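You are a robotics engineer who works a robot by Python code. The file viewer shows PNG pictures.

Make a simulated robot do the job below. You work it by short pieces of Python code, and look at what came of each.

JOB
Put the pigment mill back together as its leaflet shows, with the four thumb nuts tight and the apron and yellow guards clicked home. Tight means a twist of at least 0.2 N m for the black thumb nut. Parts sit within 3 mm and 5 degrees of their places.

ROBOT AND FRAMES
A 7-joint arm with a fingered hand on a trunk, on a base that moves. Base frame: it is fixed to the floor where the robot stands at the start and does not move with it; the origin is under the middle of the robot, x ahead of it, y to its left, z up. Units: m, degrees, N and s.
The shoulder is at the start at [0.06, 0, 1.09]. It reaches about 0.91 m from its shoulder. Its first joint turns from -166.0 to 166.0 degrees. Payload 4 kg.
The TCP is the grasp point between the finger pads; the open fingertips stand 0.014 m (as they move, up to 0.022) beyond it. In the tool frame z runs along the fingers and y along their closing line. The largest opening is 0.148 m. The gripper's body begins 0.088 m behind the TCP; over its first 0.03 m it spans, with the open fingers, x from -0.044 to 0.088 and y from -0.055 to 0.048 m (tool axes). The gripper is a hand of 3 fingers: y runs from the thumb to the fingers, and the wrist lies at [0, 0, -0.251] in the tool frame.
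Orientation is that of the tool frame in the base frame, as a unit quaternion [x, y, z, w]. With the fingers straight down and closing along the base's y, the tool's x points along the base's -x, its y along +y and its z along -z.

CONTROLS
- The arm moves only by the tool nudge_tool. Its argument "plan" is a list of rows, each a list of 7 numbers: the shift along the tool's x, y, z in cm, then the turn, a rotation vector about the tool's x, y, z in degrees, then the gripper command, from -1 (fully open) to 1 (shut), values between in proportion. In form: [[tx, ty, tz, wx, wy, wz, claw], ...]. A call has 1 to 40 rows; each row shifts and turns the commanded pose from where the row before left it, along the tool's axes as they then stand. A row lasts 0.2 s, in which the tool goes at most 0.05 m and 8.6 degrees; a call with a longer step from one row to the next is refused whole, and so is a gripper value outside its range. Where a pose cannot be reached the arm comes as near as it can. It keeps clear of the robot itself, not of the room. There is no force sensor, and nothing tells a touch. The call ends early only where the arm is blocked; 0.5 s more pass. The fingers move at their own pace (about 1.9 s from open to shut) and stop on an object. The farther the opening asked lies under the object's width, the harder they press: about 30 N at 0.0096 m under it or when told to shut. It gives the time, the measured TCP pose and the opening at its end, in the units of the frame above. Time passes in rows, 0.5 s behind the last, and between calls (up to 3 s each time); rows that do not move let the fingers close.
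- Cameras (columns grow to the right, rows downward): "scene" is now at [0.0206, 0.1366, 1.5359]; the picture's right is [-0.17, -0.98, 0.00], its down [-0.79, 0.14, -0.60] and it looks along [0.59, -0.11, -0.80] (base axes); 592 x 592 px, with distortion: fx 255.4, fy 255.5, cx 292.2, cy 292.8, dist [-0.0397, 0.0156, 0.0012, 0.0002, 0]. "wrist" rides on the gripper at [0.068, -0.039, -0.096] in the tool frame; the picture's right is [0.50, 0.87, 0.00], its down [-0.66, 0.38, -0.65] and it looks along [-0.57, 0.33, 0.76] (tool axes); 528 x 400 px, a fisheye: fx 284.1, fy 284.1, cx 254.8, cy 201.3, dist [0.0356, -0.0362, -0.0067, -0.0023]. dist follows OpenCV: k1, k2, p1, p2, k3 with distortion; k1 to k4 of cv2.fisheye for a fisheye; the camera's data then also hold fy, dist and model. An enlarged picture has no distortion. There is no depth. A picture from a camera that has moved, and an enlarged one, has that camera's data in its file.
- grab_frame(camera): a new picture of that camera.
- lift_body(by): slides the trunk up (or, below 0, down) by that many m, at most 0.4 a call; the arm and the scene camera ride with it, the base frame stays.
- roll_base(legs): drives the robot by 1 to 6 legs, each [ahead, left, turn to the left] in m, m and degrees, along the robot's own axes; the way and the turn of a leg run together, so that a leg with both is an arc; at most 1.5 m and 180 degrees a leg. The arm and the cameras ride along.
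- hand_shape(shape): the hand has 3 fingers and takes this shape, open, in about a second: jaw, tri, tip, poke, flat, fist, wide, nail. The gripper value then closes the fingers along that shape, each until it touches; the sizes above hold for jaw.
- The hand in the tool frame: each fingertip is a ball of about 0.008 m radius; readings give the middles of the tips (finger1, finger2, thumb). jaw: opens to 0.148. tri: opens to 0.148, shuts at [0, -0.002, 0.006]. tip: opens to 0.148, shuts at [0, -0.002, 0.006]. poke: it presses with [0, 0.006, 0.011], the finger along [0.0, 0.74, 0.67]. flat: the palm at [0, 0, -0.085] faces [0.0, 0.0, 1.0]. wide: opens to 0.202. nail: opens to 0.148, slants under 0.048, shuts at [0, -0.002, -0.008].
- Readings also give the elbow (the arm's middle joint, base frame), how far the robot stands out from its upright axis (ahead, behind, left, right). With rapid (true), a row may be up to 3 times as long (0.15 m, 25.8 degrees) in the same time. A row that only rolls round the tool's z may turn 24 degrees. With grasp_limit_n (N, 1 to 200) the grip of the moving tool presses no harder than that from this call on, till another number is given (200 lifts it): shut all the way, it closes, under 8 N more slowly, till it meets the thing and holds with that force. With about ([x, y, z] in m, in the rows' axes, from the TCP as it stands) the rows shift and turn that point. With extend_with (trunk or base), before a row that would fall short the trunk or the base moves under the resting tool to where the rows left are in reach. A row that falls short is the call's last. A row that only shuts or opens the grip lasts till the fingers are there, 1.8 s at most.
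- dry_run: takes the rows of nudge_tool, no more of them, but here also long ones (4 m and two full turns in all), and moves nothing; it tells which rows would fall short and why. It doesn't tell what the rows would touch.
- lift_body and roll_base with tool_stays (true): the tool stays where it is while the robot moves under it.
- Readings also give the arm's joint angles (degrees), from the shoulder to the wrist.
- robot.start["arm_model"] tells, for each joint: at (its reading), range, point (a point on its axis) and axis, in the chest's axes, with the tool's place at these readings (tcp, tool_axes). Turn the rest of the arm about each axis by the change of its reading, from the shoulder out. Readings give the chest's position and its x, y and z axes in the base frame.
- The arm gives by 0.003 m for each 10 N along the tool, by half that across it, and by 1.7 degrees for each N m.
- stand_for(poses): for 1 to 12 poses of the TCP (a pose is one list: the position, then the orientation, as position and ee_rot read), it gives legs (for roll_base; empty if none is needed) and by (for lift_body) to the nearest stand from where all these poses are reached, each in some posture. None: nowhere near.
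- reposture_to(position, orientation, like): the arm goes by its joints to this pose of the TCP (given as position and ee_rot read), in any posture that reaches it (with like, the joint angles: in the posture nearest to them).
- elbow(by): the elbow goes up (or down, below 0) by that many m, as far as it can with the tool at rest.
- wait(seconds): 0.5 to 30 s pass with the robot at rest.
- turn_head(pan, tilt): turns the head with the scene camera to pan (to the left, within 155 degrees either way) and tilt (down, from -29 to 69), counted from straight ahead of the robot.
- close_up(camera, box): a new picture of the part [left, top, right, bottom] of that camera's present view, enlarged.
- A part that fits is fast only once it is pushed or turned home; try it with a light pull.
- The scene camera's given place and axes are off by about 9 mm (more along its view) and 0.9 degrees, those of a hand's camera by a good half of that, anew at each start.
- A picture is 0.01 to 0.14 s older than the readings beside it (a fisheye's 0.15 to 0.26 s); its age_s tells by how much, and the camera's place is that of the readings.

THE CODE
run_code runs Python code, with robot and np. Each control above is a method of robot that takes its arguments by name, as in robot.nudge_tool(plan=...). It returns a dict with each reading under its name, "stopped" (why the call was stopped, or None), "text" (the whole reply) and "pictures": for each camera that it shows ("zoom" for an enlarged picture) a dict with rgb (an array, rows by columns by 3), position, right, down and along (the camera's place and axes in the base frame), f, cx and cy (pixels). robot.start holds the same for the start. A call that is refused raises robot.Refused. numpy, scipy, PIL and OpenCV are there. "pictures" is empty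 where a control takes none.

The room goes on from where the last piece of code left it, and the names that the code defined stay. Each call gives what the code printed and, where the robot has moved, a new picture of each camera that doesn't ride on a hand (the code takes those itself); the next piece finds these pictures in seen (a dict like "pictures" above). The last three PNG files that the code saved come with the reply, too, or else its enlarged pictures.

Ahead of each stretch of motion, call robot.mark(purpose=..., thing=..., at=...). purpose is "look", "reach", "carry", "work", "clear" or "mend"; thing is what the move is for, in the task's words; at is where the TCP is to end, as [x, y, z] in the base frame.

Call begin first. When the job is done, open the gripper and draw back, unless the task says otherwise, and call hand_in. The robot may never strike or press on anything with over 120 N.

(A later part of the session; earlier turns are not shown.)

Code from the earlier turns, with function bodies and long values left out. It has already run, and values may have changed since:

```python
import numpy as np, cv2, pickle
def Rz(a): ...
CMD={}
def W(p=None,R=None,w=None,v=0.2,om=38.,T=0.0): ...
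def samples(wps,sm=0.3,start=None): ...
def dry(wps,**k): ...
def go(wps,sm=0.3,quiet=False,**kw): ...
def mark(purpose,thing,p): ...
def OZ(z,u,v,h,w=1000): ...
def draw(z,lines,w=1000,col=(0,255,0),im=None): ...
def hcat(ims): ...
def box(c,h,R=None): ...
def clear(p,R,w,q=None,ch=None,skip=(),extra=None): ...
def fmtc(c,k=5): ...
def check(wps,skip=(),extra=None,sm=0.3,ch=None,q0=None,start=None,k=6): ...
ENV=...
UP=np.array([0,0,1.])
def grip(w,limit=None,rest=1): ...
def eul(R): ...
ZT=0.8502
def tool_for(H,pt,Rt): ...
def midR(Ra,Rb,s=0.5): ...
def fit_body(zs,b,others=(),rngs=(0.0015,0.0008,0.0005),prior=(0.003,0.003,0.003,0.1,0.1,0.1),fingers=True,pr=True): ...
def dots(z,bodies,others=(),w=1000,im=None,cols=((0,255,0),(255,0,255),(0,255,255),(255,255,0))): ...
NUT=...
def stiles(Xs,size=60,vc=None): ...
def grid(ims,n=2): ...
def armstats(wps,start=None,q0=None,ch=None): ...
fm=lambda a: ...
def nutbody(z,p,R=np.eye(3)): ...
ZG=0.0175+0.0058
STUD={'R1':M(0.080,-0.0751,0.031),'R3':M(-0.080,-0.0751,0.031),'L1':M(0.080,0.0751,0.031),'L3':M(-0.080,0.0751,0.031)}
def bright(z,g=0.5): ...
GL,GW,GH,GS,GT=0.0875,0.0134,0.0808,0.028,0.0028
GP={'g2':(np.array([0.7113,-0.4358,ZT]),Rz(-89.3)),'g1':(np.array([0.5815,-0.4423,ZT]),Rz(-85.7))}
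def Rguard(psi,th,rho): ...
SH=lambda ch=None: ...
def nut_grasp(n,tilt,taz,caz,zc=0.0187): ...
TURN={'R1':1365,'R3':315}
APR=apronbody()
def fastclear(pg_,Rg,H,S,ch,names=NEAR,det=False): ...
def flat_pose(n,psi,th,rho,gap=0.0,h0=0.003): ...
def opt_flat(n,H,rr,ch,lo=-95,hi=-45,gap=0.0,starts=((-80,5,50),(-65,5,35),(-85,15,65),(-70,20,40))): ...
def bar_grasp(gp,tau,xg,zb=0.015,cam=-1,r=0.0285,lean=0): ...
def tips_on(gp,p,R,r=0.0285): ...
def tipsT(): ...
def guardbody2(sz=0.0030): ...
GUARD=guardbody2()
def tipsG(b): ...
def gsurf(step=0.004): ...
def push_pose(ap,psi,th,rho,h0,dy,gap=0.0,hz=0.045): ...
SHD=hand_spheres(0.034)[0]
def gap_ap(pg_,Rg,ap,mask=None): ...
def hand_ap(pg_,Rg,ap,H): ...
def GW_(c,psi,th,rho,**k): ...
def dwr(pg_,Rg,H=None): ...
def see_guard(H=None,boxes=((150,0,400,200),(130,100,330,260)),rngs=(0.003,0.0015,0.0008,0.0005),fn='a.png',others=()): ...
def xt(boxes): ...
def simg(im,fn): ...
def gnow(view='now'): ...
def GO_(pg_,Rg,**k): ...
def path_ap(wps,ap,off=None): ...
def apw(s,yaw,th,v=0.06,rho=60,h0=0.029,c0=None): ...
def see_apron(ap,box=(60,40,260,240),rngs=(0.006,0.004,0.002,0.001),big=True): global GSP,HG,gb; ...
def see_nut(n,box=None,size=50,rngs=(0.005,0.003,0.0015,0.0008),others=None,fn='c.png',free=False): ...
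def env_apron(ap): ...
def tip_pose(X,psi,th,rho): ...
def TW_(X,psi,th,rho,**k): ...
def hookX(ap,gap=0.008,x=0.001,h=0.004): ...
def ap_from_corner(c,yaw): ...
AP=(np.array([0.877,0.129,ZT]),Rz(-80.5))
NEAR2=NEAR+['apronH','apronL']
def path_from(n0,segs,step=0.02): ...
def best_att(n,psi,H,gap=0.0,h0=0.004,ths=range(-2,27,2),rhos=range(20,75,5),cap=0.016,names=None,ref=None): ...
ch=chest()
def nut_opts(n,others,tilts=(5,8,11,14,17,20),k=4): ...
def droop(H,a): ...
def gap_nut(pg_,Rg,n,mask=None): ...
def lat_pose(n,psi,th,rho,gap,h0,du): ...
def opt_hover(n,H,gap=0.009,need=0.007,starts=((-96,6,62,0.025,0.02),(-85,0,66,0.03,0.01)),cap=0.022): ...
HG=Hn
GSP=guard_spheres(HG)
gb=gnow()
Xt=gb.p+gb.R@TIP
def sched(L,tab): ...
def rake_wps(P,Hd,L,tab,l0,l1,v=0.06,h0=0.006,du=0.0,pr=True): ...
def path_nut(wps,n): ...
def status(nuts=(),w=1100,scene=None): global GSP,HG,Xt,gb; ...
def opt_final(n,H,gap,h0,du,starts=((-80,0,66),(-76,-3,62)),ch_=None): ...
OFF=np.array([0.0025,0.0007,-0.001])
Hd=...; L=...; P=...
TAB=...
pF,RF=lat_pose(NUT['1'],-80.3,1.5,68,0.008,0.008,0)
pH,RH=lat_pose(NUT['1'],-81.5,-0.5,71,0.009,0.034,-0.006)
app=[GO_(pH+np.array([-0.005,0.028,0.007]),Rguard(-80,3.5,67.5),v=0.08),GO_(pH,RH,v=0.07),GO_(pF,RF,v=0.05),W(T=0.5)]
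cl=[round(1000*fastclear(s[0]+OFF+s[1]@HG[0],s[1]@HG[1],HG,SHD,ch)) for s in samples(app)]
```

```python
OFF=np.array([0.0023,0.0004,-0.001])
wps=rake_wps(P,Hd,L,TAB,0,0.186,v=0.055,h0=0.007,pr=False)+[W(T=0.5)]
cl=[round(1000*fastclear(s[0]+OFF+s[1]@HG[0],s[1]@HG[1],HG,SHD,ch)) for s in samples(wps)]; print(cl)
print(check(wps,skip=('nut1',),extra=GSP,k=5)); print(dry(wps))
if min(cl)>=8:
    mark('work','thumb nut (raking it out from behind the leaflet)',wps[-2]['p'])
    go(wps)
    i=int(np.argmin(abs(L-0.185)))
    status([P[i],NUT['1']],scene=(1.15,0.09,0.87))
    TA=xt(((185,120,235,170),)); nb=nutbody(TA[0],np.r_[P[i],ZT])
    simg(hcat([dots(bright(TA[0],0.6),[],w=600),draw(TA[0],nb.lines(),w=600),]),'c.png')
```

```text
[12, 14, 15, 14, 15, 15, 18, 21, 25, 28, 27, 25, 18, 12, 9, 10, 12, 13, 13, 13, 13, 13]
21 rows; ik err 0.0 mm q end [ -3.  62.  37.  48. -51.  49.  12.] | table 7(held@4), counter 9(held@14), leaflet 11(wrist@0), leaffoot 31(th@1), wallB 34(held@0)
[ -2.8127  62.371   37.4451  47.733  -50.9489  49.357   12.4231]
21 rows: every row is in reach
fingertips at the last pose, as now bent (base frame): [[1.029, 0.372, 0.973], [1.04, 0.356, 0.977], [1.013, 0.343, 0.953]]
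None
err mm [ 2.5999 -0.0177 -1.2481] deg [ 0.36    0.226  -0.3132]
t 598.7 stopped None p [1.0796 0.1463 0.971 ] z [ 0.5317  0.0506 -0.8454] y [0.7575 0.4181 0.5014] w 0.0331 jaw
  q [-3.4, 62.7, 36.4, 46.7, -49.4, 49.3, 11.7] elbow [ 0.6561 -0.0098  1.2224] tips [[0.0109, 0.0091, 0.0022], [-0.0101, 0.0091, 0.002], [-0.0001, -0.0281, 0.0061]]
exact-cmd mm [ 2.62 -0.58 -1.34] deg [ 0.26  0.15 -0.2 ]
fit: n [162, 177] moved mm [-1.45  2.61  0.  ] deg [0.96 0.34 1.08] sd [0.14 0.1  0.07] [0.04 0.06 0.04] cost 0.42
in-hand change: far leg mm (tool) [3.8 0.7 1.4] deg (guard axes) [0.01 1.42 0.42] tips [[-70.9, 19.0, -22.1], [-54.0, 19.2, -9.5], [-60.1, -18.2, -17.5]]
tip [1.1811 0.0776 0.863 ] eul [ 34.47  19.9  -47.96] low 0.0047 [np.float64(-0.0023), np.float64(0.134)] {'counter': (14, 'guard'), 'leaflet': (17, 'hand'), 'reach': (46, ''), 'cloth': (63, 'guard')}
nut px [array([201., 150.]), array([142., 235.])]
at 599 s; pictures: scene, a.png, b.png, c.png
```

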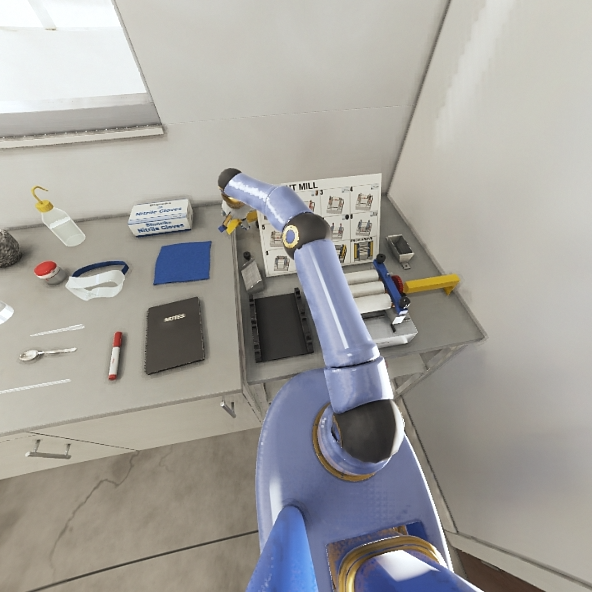

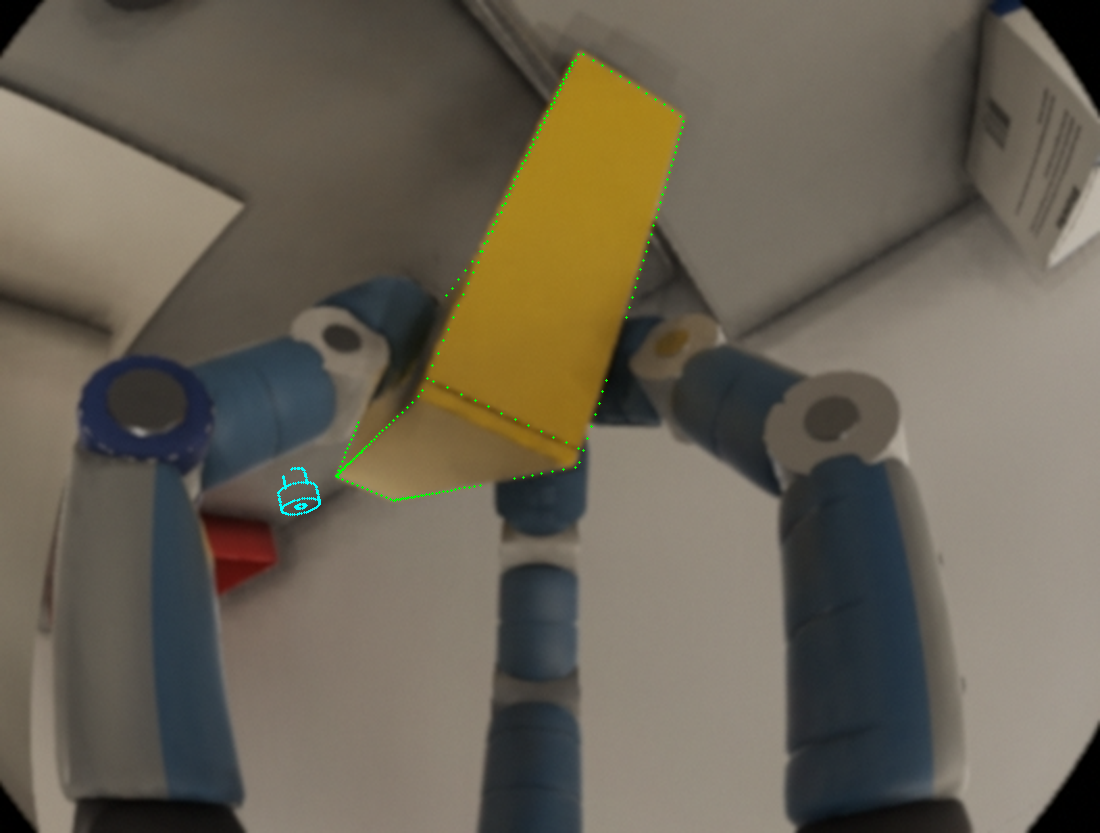

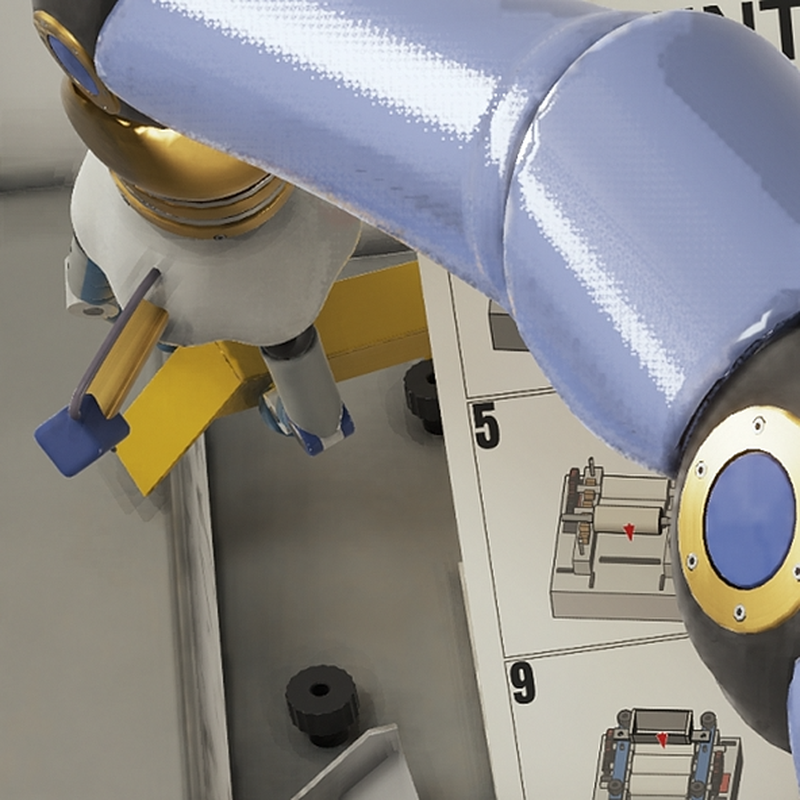

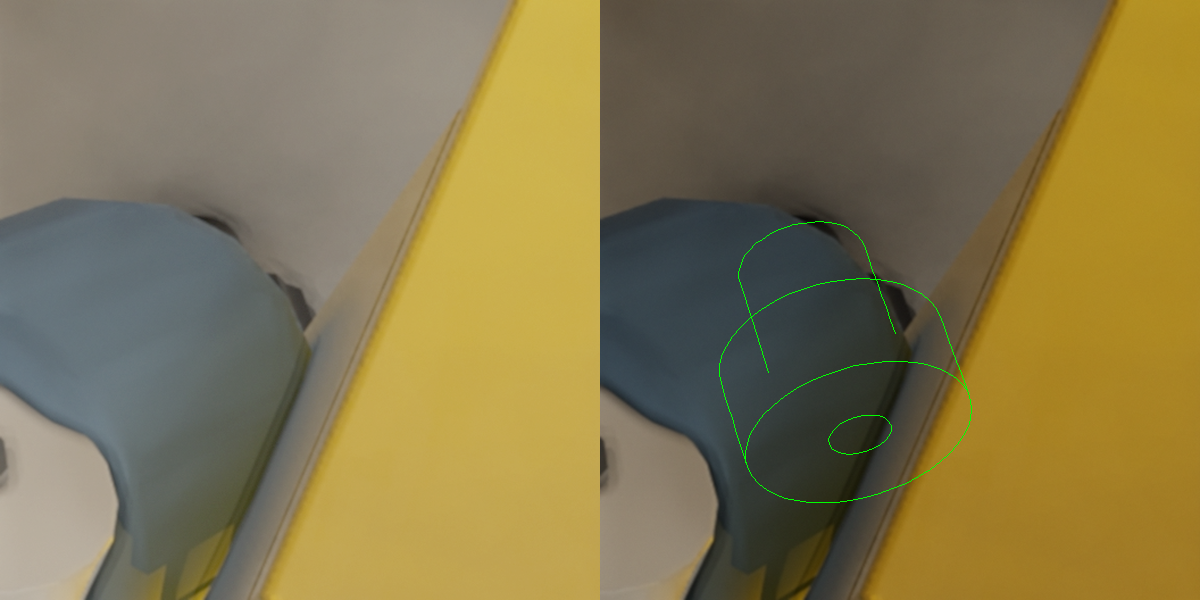

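```python
Ts=stiles([np.r_[NUT['2'][:2],0.865],AP[0]+UP*0.025],size=50)
nb=fit_body(Ts[:1],nutbody(Ts[0],NUT['2']),rngs=(0.006,0.003,0.0015,0.0008),prior=(0.01,0.01,0.0003,0.002,0.002,0.002),fingers=False); print(nb.p)
ab=fit_body(Ts[1:],APR.at(*AP),rngs=(0.006,0.003,0.0015,0.0008),prior=(0.01,0.01,0.0003,0.002,0.002,0.1),fingers=False); print(ab.p,eul(ab.R))
TAS=Ts[1]
simg(hcat([dots(Ts[0],[nb],w=700),dots(Ts[1],[ab],w=900)]),'a.png')
n0=np.array([1.1648,0.0792])
P,Hd,L=path_from(n0,[(0,132),(0.03,142),(0.045,158),(0.035,171),(0.03,179)],step=0.0175)
TAB=[(0,19.5,34),(0.03,19,28),(0.075,19,19),(0.11,19,16),(0.14,19,20)]
wr=rake_wps(P,Hd,L,TAB,0,1,h0=0.007)
```

```text
fit: n [145] moved mm [-0.21 -0.12 -0.03] deg [ 0.02 -0.02 -0.  ] sd [0.31 0.07 0.3 ] [0.11 0.11 0.11] cost 0.36
[0.9899 0.1379 0.8502]
fit: n [357] moved mm [1.38 0.1  0.66] deg [ 0.28 -0.57 -0.26] sd [0.25 0.05 0.28] [0.07 0.06 0.05] cost 0.36
[0.8784 0.1291 0.8509] [  0.61   0.18 -80.76]
0.0 [1.165 0.079] 132 19.5 34 {'counter': (16, 'guard'), 'leaflet': (16, 'hand'), 'reach': (50, ''), 'cloth': (65, 'guard')}
0.015 [1.154 0.09 ] 137 19.2 31 {'counter': (15, 'guard'), 'leaflet': (18, 'hand'), 'cloth': (60, 'guard'), 'reach': (60, '')}
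0.03 [1.143 0.1  ] 142 19.0 28 {'counter': (14, 'guard'), 'leaflet': (20, 'hand'), 'cloth': (58, 'guard'), 'leaffoot': (71, 'guard')}
0.045 [1.131 0.108] 147 19.0 25 {'counter': (14, 'guard'), 'leaflet': (22, 'hand'), 'cloth': (60, 'guard'), 'leaffoot': (67, 'guard')}
0.06 [1.118 0.116] 153 19.0 22 {'counter': (15, 'guard'), 'leaflet': (17, 'hand'), 'leaffoot': (57, 'guard'), 'apronL': (59, 'guard')}
0.075 [1.104 0.122] 158 19.0 19 {'leaflet': (12, 'hand'), 'counter': (19, 'guard'), 'apronL': (42, 'guard'), 'apronH': (43, 'guard')}
0.092 [1.087 0.128] 164 19.0 18 {'leaflet': (10, 'hand'), 'counter': (22, 'guard'), 'apronH': (23, 'guard'), 'apronL': (29, 'guard')}
0.11 [1.07  0.131] 171 19.0 16 {'leaflet': (9, 'hand'), 'apronH': (12, 'guard'), 'counter': (25, 'guard'), 'apronL': (27, 'guard')}
0.125 [1.055 0.133] 175 19.0 18 {'leaflet': (9, 'hand'), 'apronH': (9, 'guard'), 'apronL': (27, 'guard'), 'counter': (31, 'guard')}
0.14 [1.04  0.134] 179 19.0 20 {'apronH': (9, 'guard'), 'leaflet': (12, 'hand'), 'apronL': (27, 'guard'), 'counter': (34, 'guard')}
at 599 s; pictures: a.png
```

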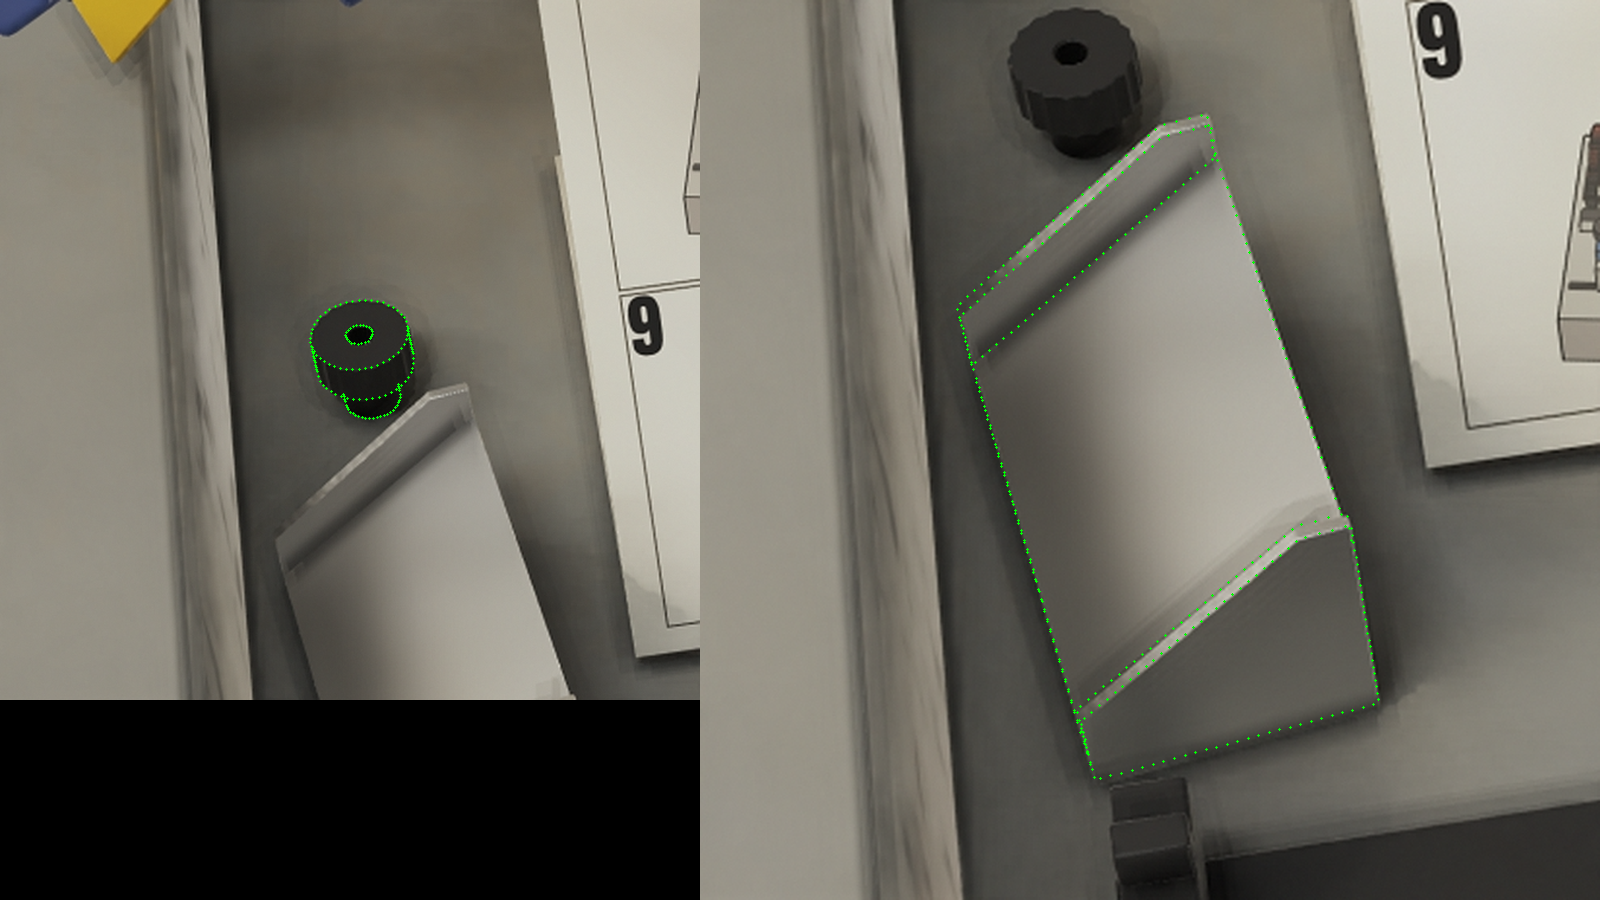

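```python
NUT['2']=np.array([0.9899,0.1379,ZT]); AP=(np.array([0.878,0.1291,ZT]),Rz(-80.8)); env_apron(AP)
P,Hd,L=path_from(n0,[(0,132),(0.03,141),(0.045,155),(0.035,168),(0.031,176)],step=0.0175)
TAB=[(0,19.5,34),(0.03,19,28),(0.075,19,20),(0.11,19,17),(0.14,19,20)]
OFF=np.array([0.0025,-0.0004,-0.0008])
wps=rake_wps(P,Hd,L,TAB,0.005,1,v=0.055,h0=0.007,pr=False)+[W(T=0.5)]; print(P[-1])
cl=[round(1000*fastclear(s[0]+OFF+s[1]@HG[0],s[1]@HG[1],HG,SHD,ch,names=NEAR2)) for s in samples(wps)]; print(cl)
print(path_nut(wps,NUT['2']))
print(check(wps,skip=('nut1',),extra=GSP,k=5)); print(dry(wps))
if min(cl)>=9:
    go(wps)
    status([P[-1]],scene=(1.02,0.13,0.87))
    TA=xt(((185,120,235,170),)); nb=nutbody(TA[0],np.r_[P[-1],ZT])
    simg(hcat([dots(bright(TA[0],0.6),[],w=600),draw(TA[0],nb.lines(),w=600),]),'c.png')
```

```text
[1.0412 0.139 ]
[15, 15, 15, 14, 14, 14, 14, 14, 15, 17, 16, 16, 16, 17, 14, 12, 12, 12, 12]
[87, 83, 74, 66, 59, 54, 51, 50, 51, 54, 59, 62, 60, 57, 55, 49, 48, 48, 48]
18 rows; ik err 0.0 mm q end [ 20.  48.  55.  85. -45.  46. -33.] | table 6(held@0), apronH 12(held@16), counter 14(held@5), leaflet 18(palm@0), apronL 27(held@11)
[ 19.8412  48.3157  55.2515  85.307  -45.3866  45.5378 -32.5439]
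18 rows: every row is in reach
fingertips at the last pose, as now bent (base frame): [[0.878, 0.329, 0.972], [0.897, 0.327, 0.977], [0.889, 0.294, 0.96]]
None
err mm [2.0179 0.3593 0.2014] deg [ 0.3016 -0.0429 -0.2436]
t 602.4 stopped None p [0.9331 0.1356 0.9747] z [ 0.3228  0.2259 -0.9191] y [0.1818 0.9382 0.2944] w 0.0329 jaw
  q [20.4, 49.2, 56.8, 85.0, -47.0, 46.1, -31.3] elbow [ 0.6056 -0.1164  1.2962] tips [[0.0109, 0.0091, 0.0022], [-0.0101, 0.0091, 0.002], [0.0003, -0.0269, 0.0064]]
exact-cmd mm [ 3.34  0.25 -1.02] deg [ 0.27 -0.09 -0.27]
fit: n [164, 175] moved mm [-0.56  0.91  0.08] deg [0.7  0.23 0.25] sd [0.14 0.08 0.07] [0.06 0.03 0.04] cost 0.38
in-hand change: far leg mm (tool) [1.  1.1 0.5] deg (guard axes) [0.56 0.41 0.33] tips [[-70.6, 19.2, -22.3], [-53.8, 19.5, -9.7], [-60.2, -16.8, -17.8]]
tip [1.053  0.1423 0.8622] eul [21.02 19.2  -3.69] low 0.0065 [np.float64(-0.0005)] {'apronH': (13, 'guard'), 'leaflet': (19, 'hand'), 'apronL': (27, 'guard'), 'counter': (28, 'guard')}
nut px [array([209., 147.])]
at 602 s; pictures: scene, a.png, b.png, c.png
```

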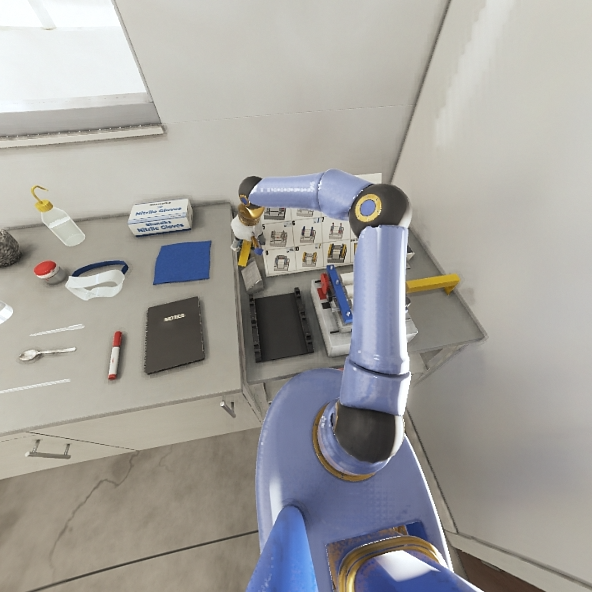

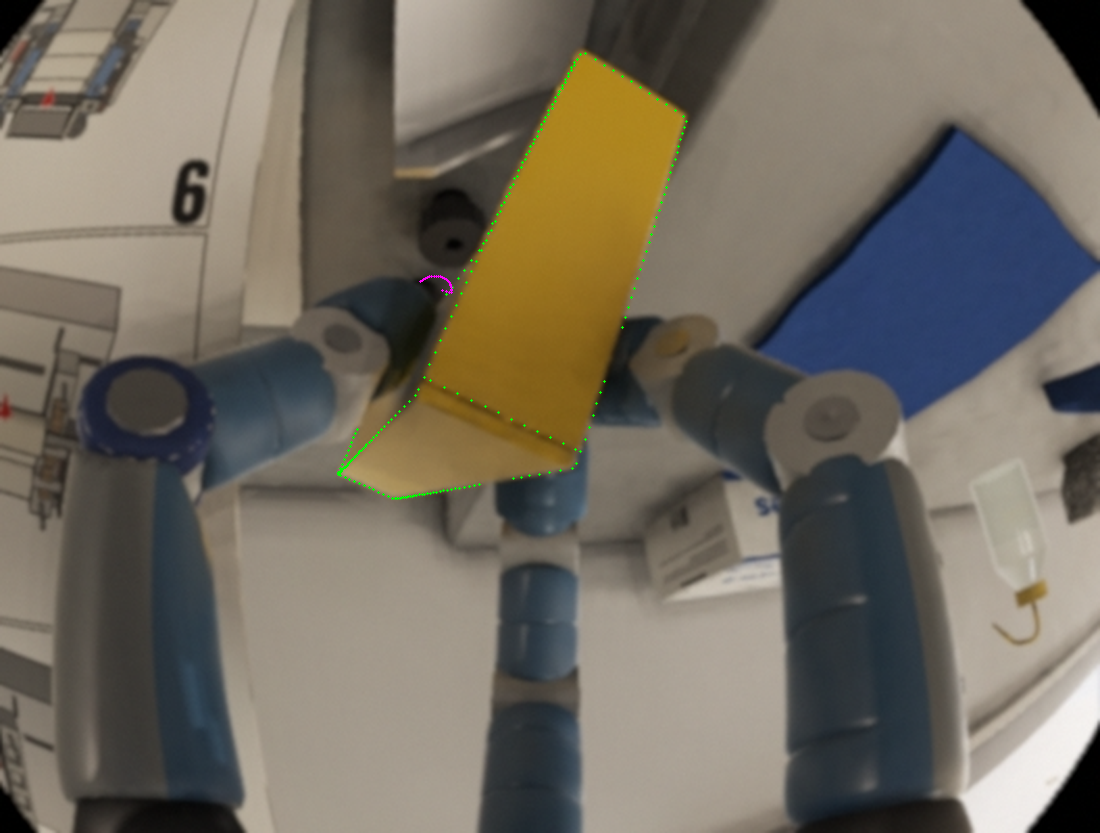

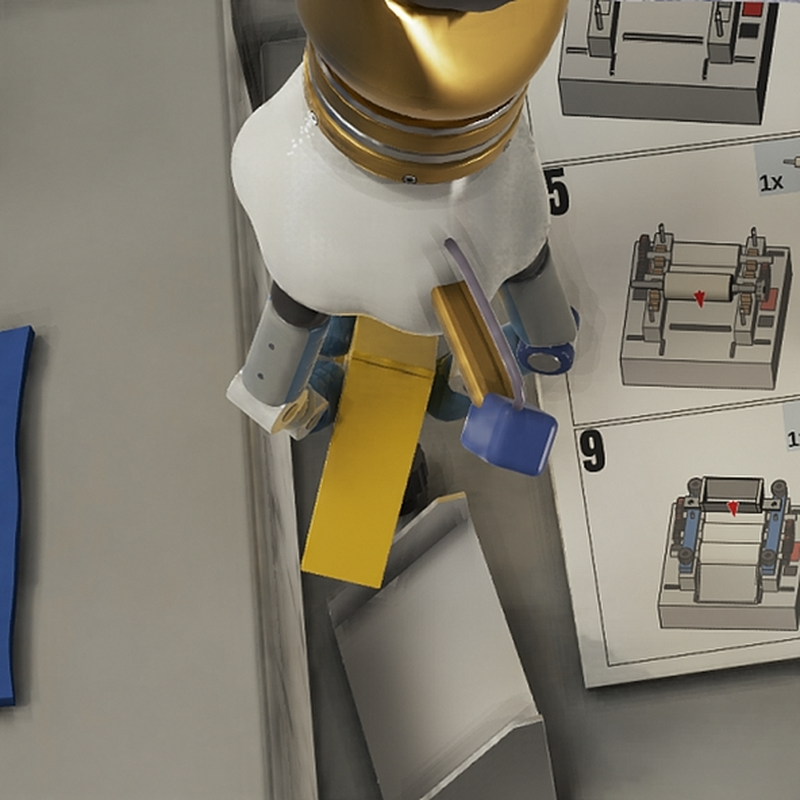

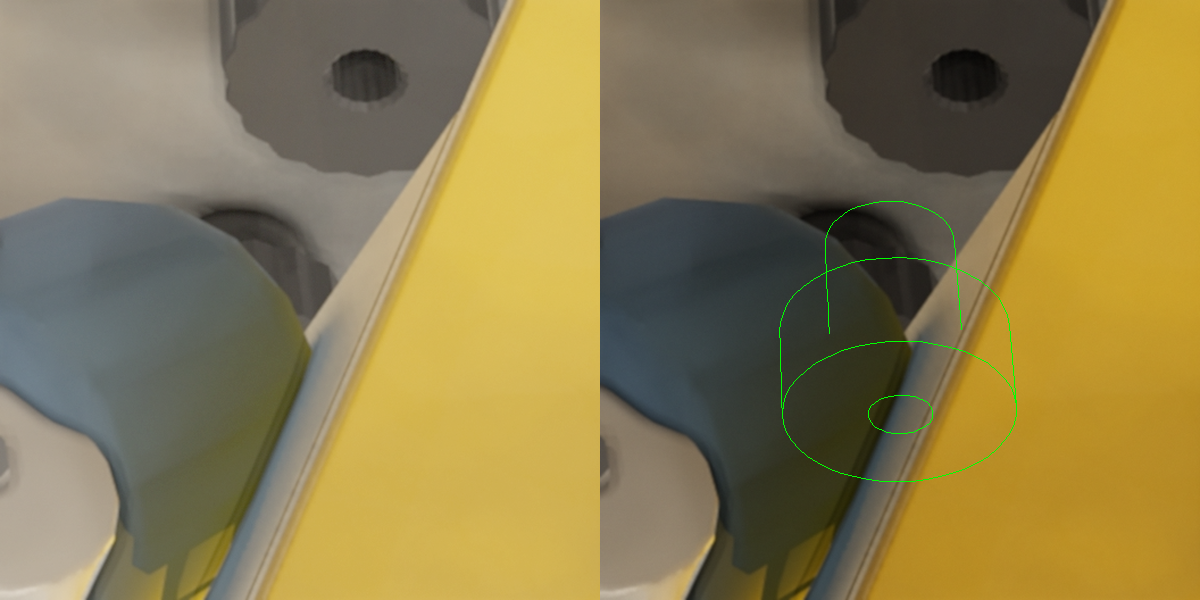

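```python
Ts=stiles([np.array([0.58,0.06,0.855]),np.array([0.79,0.06,0.855])],size=60)
simg(hcat([dots(bright(Ts[0],0.6),[],w=900),dots(bright(Ts[1],0.6),[],w=900)]),'a.png')
```

```text
at 602 s; pictures: a.png
```

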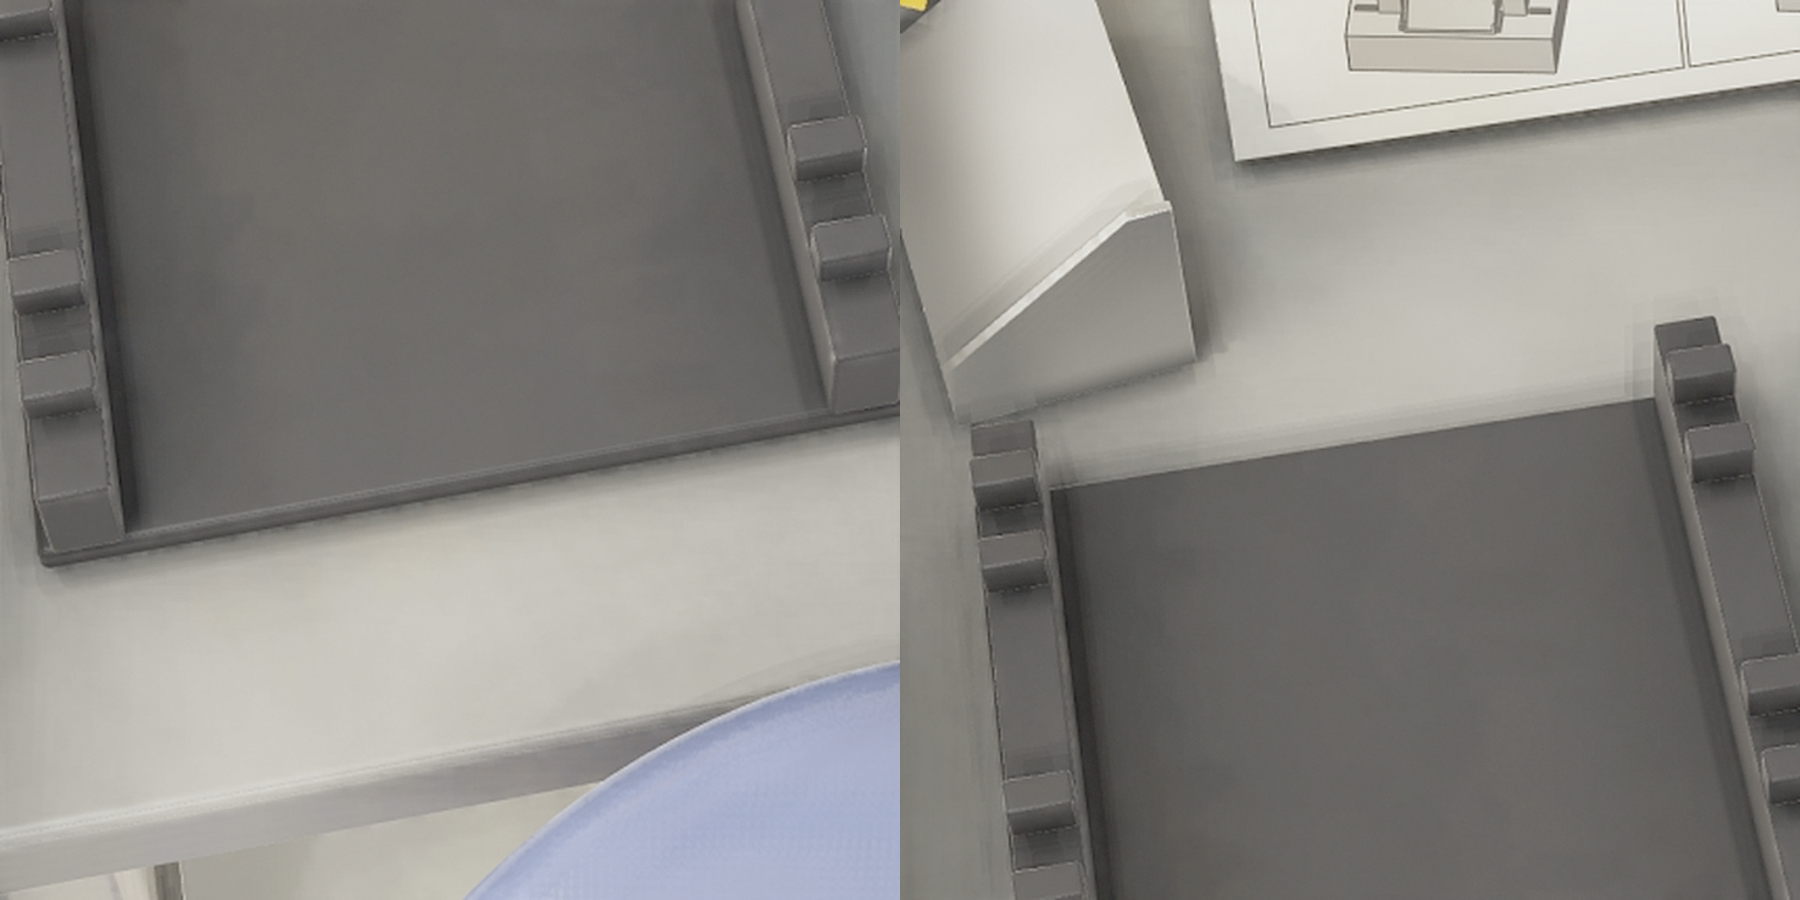

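```python
a0=OZ(Ts[0],450,491,ZT,w=900); print(a0)
for h in (0.003,0.004,0.005,0.006,0.008): print(h,OZ(Ts[0],450,474,ZT+h,w=900), OZ(Ts[1],450,444,ZT+h,w=900))
for c,psi in (((0.69,0.06),0),((0.69,0.06),-8),((0.695,0.06),10),((0.68,0.228),0)):
    z0=ZT+0.006 if c[1]<0.18 else 0.9
    p,R=tool_for(HG,np.r_[c,z0],Rz(psi)); wr=p-0.251*R[:,2]; print(c,psi,p.round(3),wr.round(3),np.linalg.norm(wr-SH(ch)).round(3),fmtc(clear(p,R,0.055),4))
```

```text
[0.576  0.0636 0.8502]
0.003 [0.5782 0.0632 0.8532] [0.7966 0.061  0.8532]
0.004 [0.5778 0.0632 0.8542] [0.7959 0.061  0.8542]
0.005 [0.5774 0.0632 0.8552] [0.7952 0.0611 0.8552]
0.006 [0.577  0.0633 0.8562] [0.7945 0.0611 0.8562]
0.008 [0.5762 0.0633 0.8582] [0.793  0.0611 0.8582]
(0.69, 0.06) 0 [0.627 0.07  0.923] [0.478 0.082 1.125] 0.192 rack1 25(f1), table 41(f1), rack-1 44(th), counter 75(f1)
(0.69, 0.06) -8 [0.629 0.079 0.923] [0.483 0.111 1.125] 0.217 rack1 14(f1), table 41(f1), rack-1 51(th), counter 59(f1)
(0.695, 0.06) 10 [0.631 0.059 0.923] [0.482 0.045 1.125] 0.172 rack-1 35(th), table 41(f1), rack1 42(f1), mill 66(th)
(0.68, 0.228) 0 [0.617 0.238 0.967] [0.468 0.25  1.169] 0.335 notes 29(f1), counter 35(f1), rack1 86(th), table 109(th)
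at 602 s; pictures: none, as the robot has not moved
```

```python
NUT['1']=np.array([1.040,0.135,ZT]); ENV['nut1']['c']=np.r_[NUT['1'][:2],0.8627]
PK=np.array([0.645,0.229,0.900])
wps=[TW_(Xt+np.array([0.011,0,0.002]),-3.7,19,21,v=0.04),TW_(Xt+np.array([0.013,0.004,0.045]),-3,18,18,v=0.12),TW_((1.0,0.185,0.955),-1,12,8,v=0.2),
     GO_(PK+np.array([0.09,-0.004,0.05]),Rguard(0,3,0),v=0.22),GO_(PK+UP*0.022,Rguard(0,0,0),v=0.15),W(T=0.5)]
print(path_nut(wps,NUT['1'])); print(fm(armstats(wps)))
print(check(wps,skip=('nut1',),extra=GSP,k=7)); print(dry(wps))
```

```text
[-1, 1, 7, 10, 27, 46, 69, 93, 118, 148, 182, 217, 244, 268, 292, 307, 309, 309, 309]
{'n': 18.0, 'err': 0.0, 'elv': -0.115, 'elz': 1.291, 'q2': 13.617, 'q4': 133.025, 'rate': 8.182, 'travel': 247.576, 'qend': array([-18.,  14.,  61., 133., -64.,  57.,  34.]), 'el': array([0.43, 0.01, 1.41])}
18 rows; ik err 0.0 mm q end [-18.  14.  61. 133. -64.  57.  34.] | table 6(held@0), apronH 13(held@0), leaflet 18(th@2), counter 22(held@4), apronL 27(held@0), notes 33(held@16), leaffoot 46(held@0)
[-17.6094  14.4765  61.4864 133.0252 -64.2535  56.6987  33.8779]
18 rows: every row is in reach
fingertips at the last pose, as now bent (base frame): [[0.513, 0.359, 0.981], [0.529, 0.363, 0.993], [0.53, 0.326, 0.985]]
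None
at 602 s; pictures: scene
```

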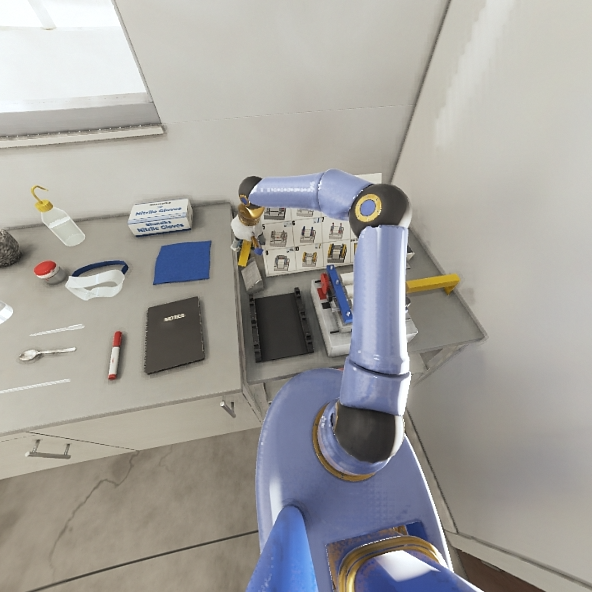

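```python
mark('carry','yellow guard (stand it aside until its step)',tool_for(HG,PK,np.eye(3))[0])
go(wps)
status([],scene=(1.0,0.13,0.87))
print(gb.p,eul(gb.R))
```

```text
err mm [ 2.9975  2.037  -2.7046] deg [ 0.145  -0.2011 -0.1283]
t 606.1 stopped None p [0.5822 0.2418 0.9872] z [ 0.5962 -0.0449 -0.8015] y [ 0.0202  0.999  -0.0409] w 0.0329 jaw
  q [-18.7, 15.1, 60.1, 132.9, -65.2, 56.6, 34.6] elbow [0.4334 0.0127 1.408 ] tips [[0.0109, 0.0091, 0.0022], [-0.0101, 0.0091, 0.002], [0.0003, -0.0269, 0.0064]]
exact-cmd mm [ 2.36  2.24 -0.99] deg [ 0.21 -0.13 -0.13]
fit: n [164, 169] moved mm [-1.81  0.24 -1.23] deg [-0.16  1.27  0.26] sd [0.1  0.09 0.06] [0.06 0.03 0.04] cost 0.37
in-hand change: far leg mm (tool) [3.  0.8 1.7] deg (guard axes) [-0.16  1.27  0.26] tips [[-70.0, 19.1, -22.6], [-53.5, 19.3, -9.6], [-59.9, -17.0, -18.0]]
tip [0.7279 0.2322 0.919 ] eul [0.05 1.14 0.13] low 0.0687 [] {'counter': (19, 'guard'), 'tab': (113, ''), 'apronL': (118, 'guard'), 'apronH': (137, 'guard')}
nut px []
[0.6432 0.232  0.9207] [0.05 1.14 0.13]
at 606 s; pictures: scene, a.png, b.png
```

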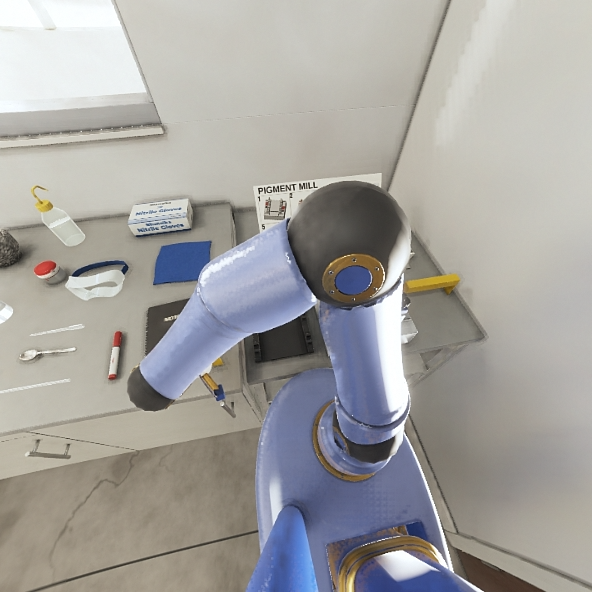

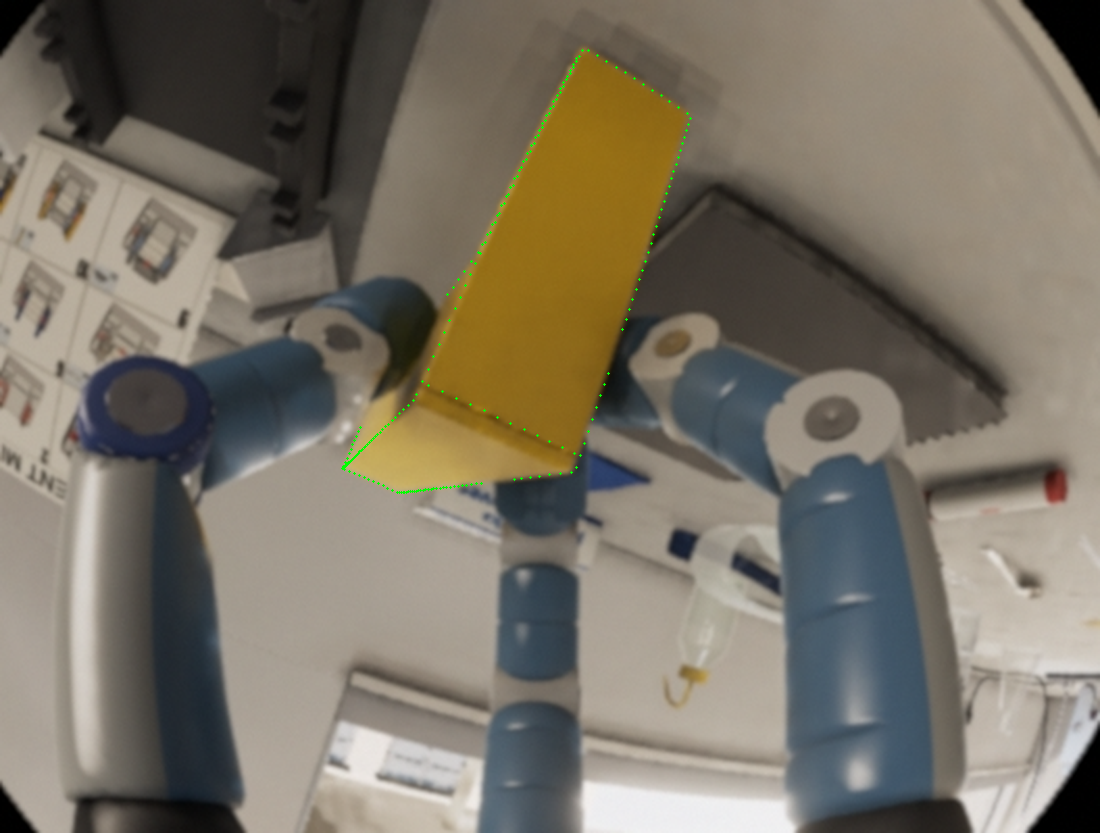

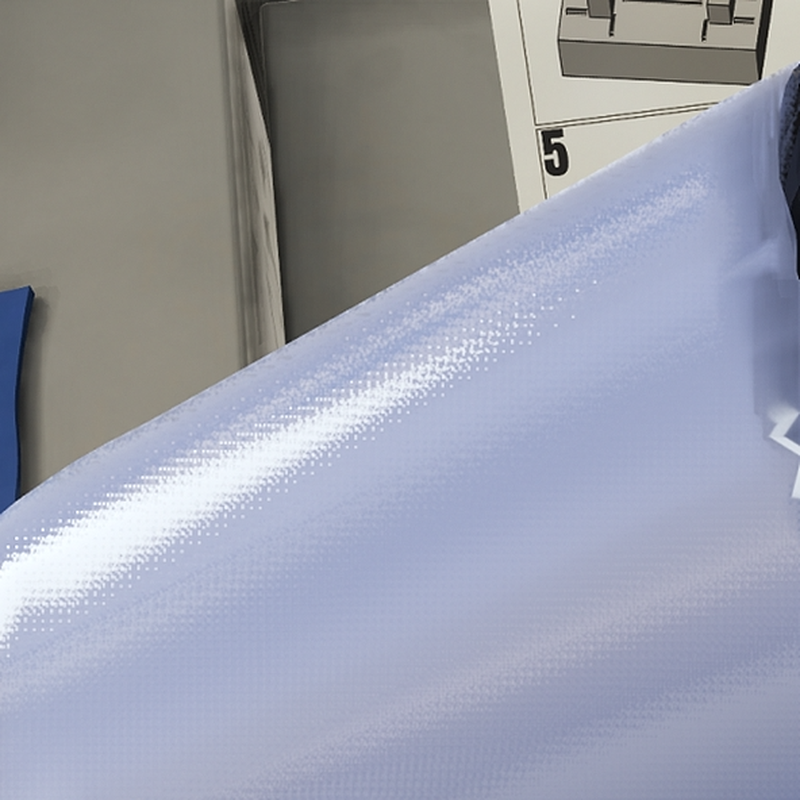

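```python
OFF=np.array([0.0024,0.0022,-0.001])
go([GO_(PK+np.array([-0.001,0.002,0.004]),Rguard(0,0.3,0),v=0.06),GO_(PK+np.array([-0.001,0.002,-0.0007]),Rguard(0,0.2,0),v=0.025),W(T=0.2)])
mark('clear','yellow guard',CMD['p']+UP*0.06)
grip(0.052,rest=2)
T=xt(((150,0,400,200),(130,100,330,260)))
b=fit_body(T,GUARD.at(PK+np.array([-0.001,0.002,0]),np.eye(3)),rngs=(0.004,0.002,0.001,0.0005),prior=(0.003,0.003,0.003,0.05,0.05,0.05)); print(b.p,eul(b.R))
simg(grid([dots(t,[b],w=700) for t in T],2),'a.png')
```

```text
err mm [0.9916 1.419  0.0968] deg [ 0.06   -0.3823 -0.1226]
t 607.2 stopped None p [0.5799 0.2404 0.9676] z [ 0.6134 -0.0465 -0.7884] y [ 0.0255  0.9989 -0.0391] w 0.033 jaw
  q [-22.8, 19.3, 57.3, 134.5, -71.2, 58.2, 42.0] elbow [0.4513 0.0279 1.4022] tips [[0.0109, 0.0091, 0.0022], [-0.0101, 0.0091, 0.002], [0.0004, -0.0277, 0.006]]
t 608.8 width 0.0525 r [0.033  0.0339 0.0343] z [0.0049 0.006  0.0055] None
fit: n [203, 222] moved mm [1.03 0.42 0.26] deg [-0.04 -0.09  0.29] sd [0.11 0.06 0.05] [0.06 0.03 0.02] cost 0.38
[0.645  0.2314 0.9003] [-0.05 -0.09  0.29]
at 609 s; pictures: scene, a.png
```

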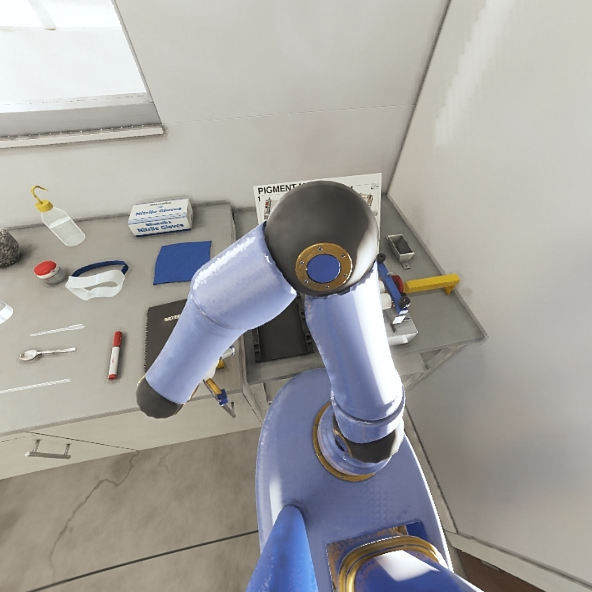

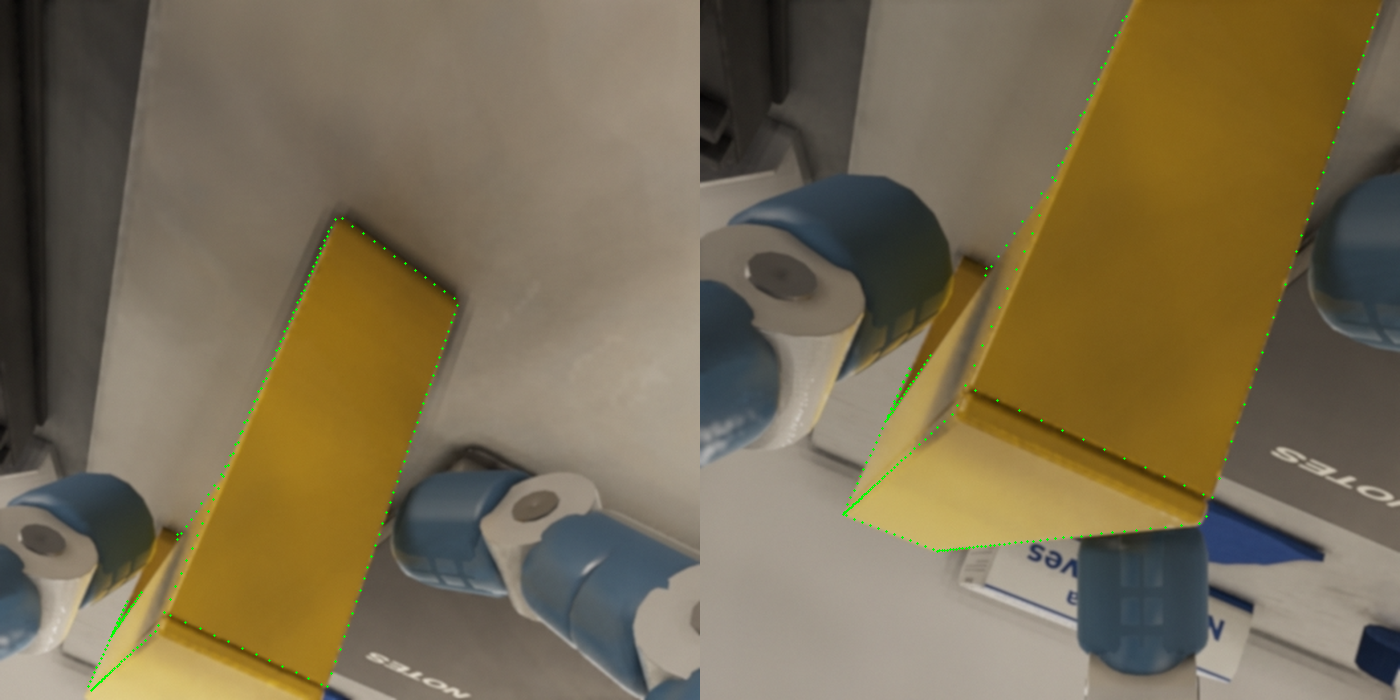

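```python
GP['g1']=(np.array([0.645,0.2314,0.900]),Rz(0.3))
ENV['guard1']=box(GP['g1'][0]+UP*GH/2,np.array([GL,GW,GH/2]),GP['g1'][1])
print(STUD,ZG,TURN)
for tilt,taz,caz in ((6,10,210),(6,20,210),(7,15,205),(7,15,215),(8,10,210),(7,25,210),(7,15,200),(7,15,220)):
    p,R=nut_grasp(NUT['2'],tilt,taz,caz,zc=0.0178)
    print(tilt,taz,caz,np.linalg.norm(p-0.251*R[:,2]-SH(ch)).round(4),fmtc(clear(p,R,0.038,skip=('table','nut2')),4))
```

```text
{'R1': array([ 0.7688, -0.2635,  0.9878]), 'R3': array([ 0.6088, -0.2656,  0.9878]), 'L1': array([ 0.7668, -0.1133,  0.9878]), 'L3': array([ 0.6069, -0.1154,  0.9878])} 0.0233 {'R1': 1475, 'R3': 1611}
6 10 210 0.6478 nut1 8(f2), counter 9(f1), apronL 10(f1), leaflet 15(palm)
6 20 210 0.6476 nut1 8(f2), counter 10(f1), apronL 10(f1), leaflet 13(palm)
7 15 205 0.6431 counter 6(f1), nut1 6(f2), apronL 12(f1), leaflet 13(palm)
7 15 215 0.6431 apronL 7(f1), counter 9(f2), apronH 11(f1), nut1 11(f2)
8 10 210 0.6389 apronL 8(f1), nut1 9(f2), counter 9(f1), leaflet 13(palm)
7 25 210 0.6435 nut1 8(f2), apronL 10(f1), counter 10(f1), leaflet 11(palm)
7 15 200 0.6431 counter 3(f1), nut1 4(f2), leaflet 13(palm), apronL 14(f1)
7 15 220 0.6431 apronL 5(f1), counter 6(f2), apronH 6(f1), leaflet 7(cam)
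at 609 s; pictures: none, as the robot has not moved
```

```python
pg,Rg=nut_grasp(NUT['2'],6,10,211,zc=0.0178)
OFF=np.array([0.003,0.0,0.001])
p0,R0=CMD['p'].copy(),CMD['R'].copy()
pa=pg-OFF-0.045*Rg[:,2]+np.array([0,0.001,0])
wps=[W(p0+np.array([0.0,0,0.05]),R0,v=0.15),W(np.array([0.78,0.19,1.02]),midR(R0,Rg,0.55),w=0.045,v=0.25),W(pa+np.array([-0.02,0.004,0.05]),Rg,w=0.039,v=0.22),W(pa,Rg,v=0.12),W(T=0.5)]
print(fm(armstats(wps))); print(check(wps,k=7)); print(dry(wps+[W(pg-OFF,Rg)]))
```

```text
{'n': 17.0, 'err': 0.0, 'elv': -0.056, 'elz': 1.188, 'q2': 7.894, 'q4': 134.73, 'rate': 15.839, 'travel': 397.809, 'qend': array([ -2.,  69.,  48.,  42., -46.,  76., -59.]), 'el': array([ 0.67, -0.01,  1.19])}
17 rows; ik err 0.0 mm q end [ -2.  69.  48.  42. -46.  76. -59.] | leaflet -6(th@12), guard1 3(f1@2), apronH 20(f1@15), counter 24(f1@15), apronL 28(f1@15), notes 30(f1@0), nut2 31(th@15)
[ -1.5716  68.76    47.667   41.7083 -46.4147  75.962  -59.0224]
18 rows: every row is in reach
fingertips at the last pose, as now bent (base frame): [[0.909, 0.343, 0.864], [0.966, 0.356, 0.869], [0.949, 0.3, 0.865]]
None
at 609 s; pictures: scene
```

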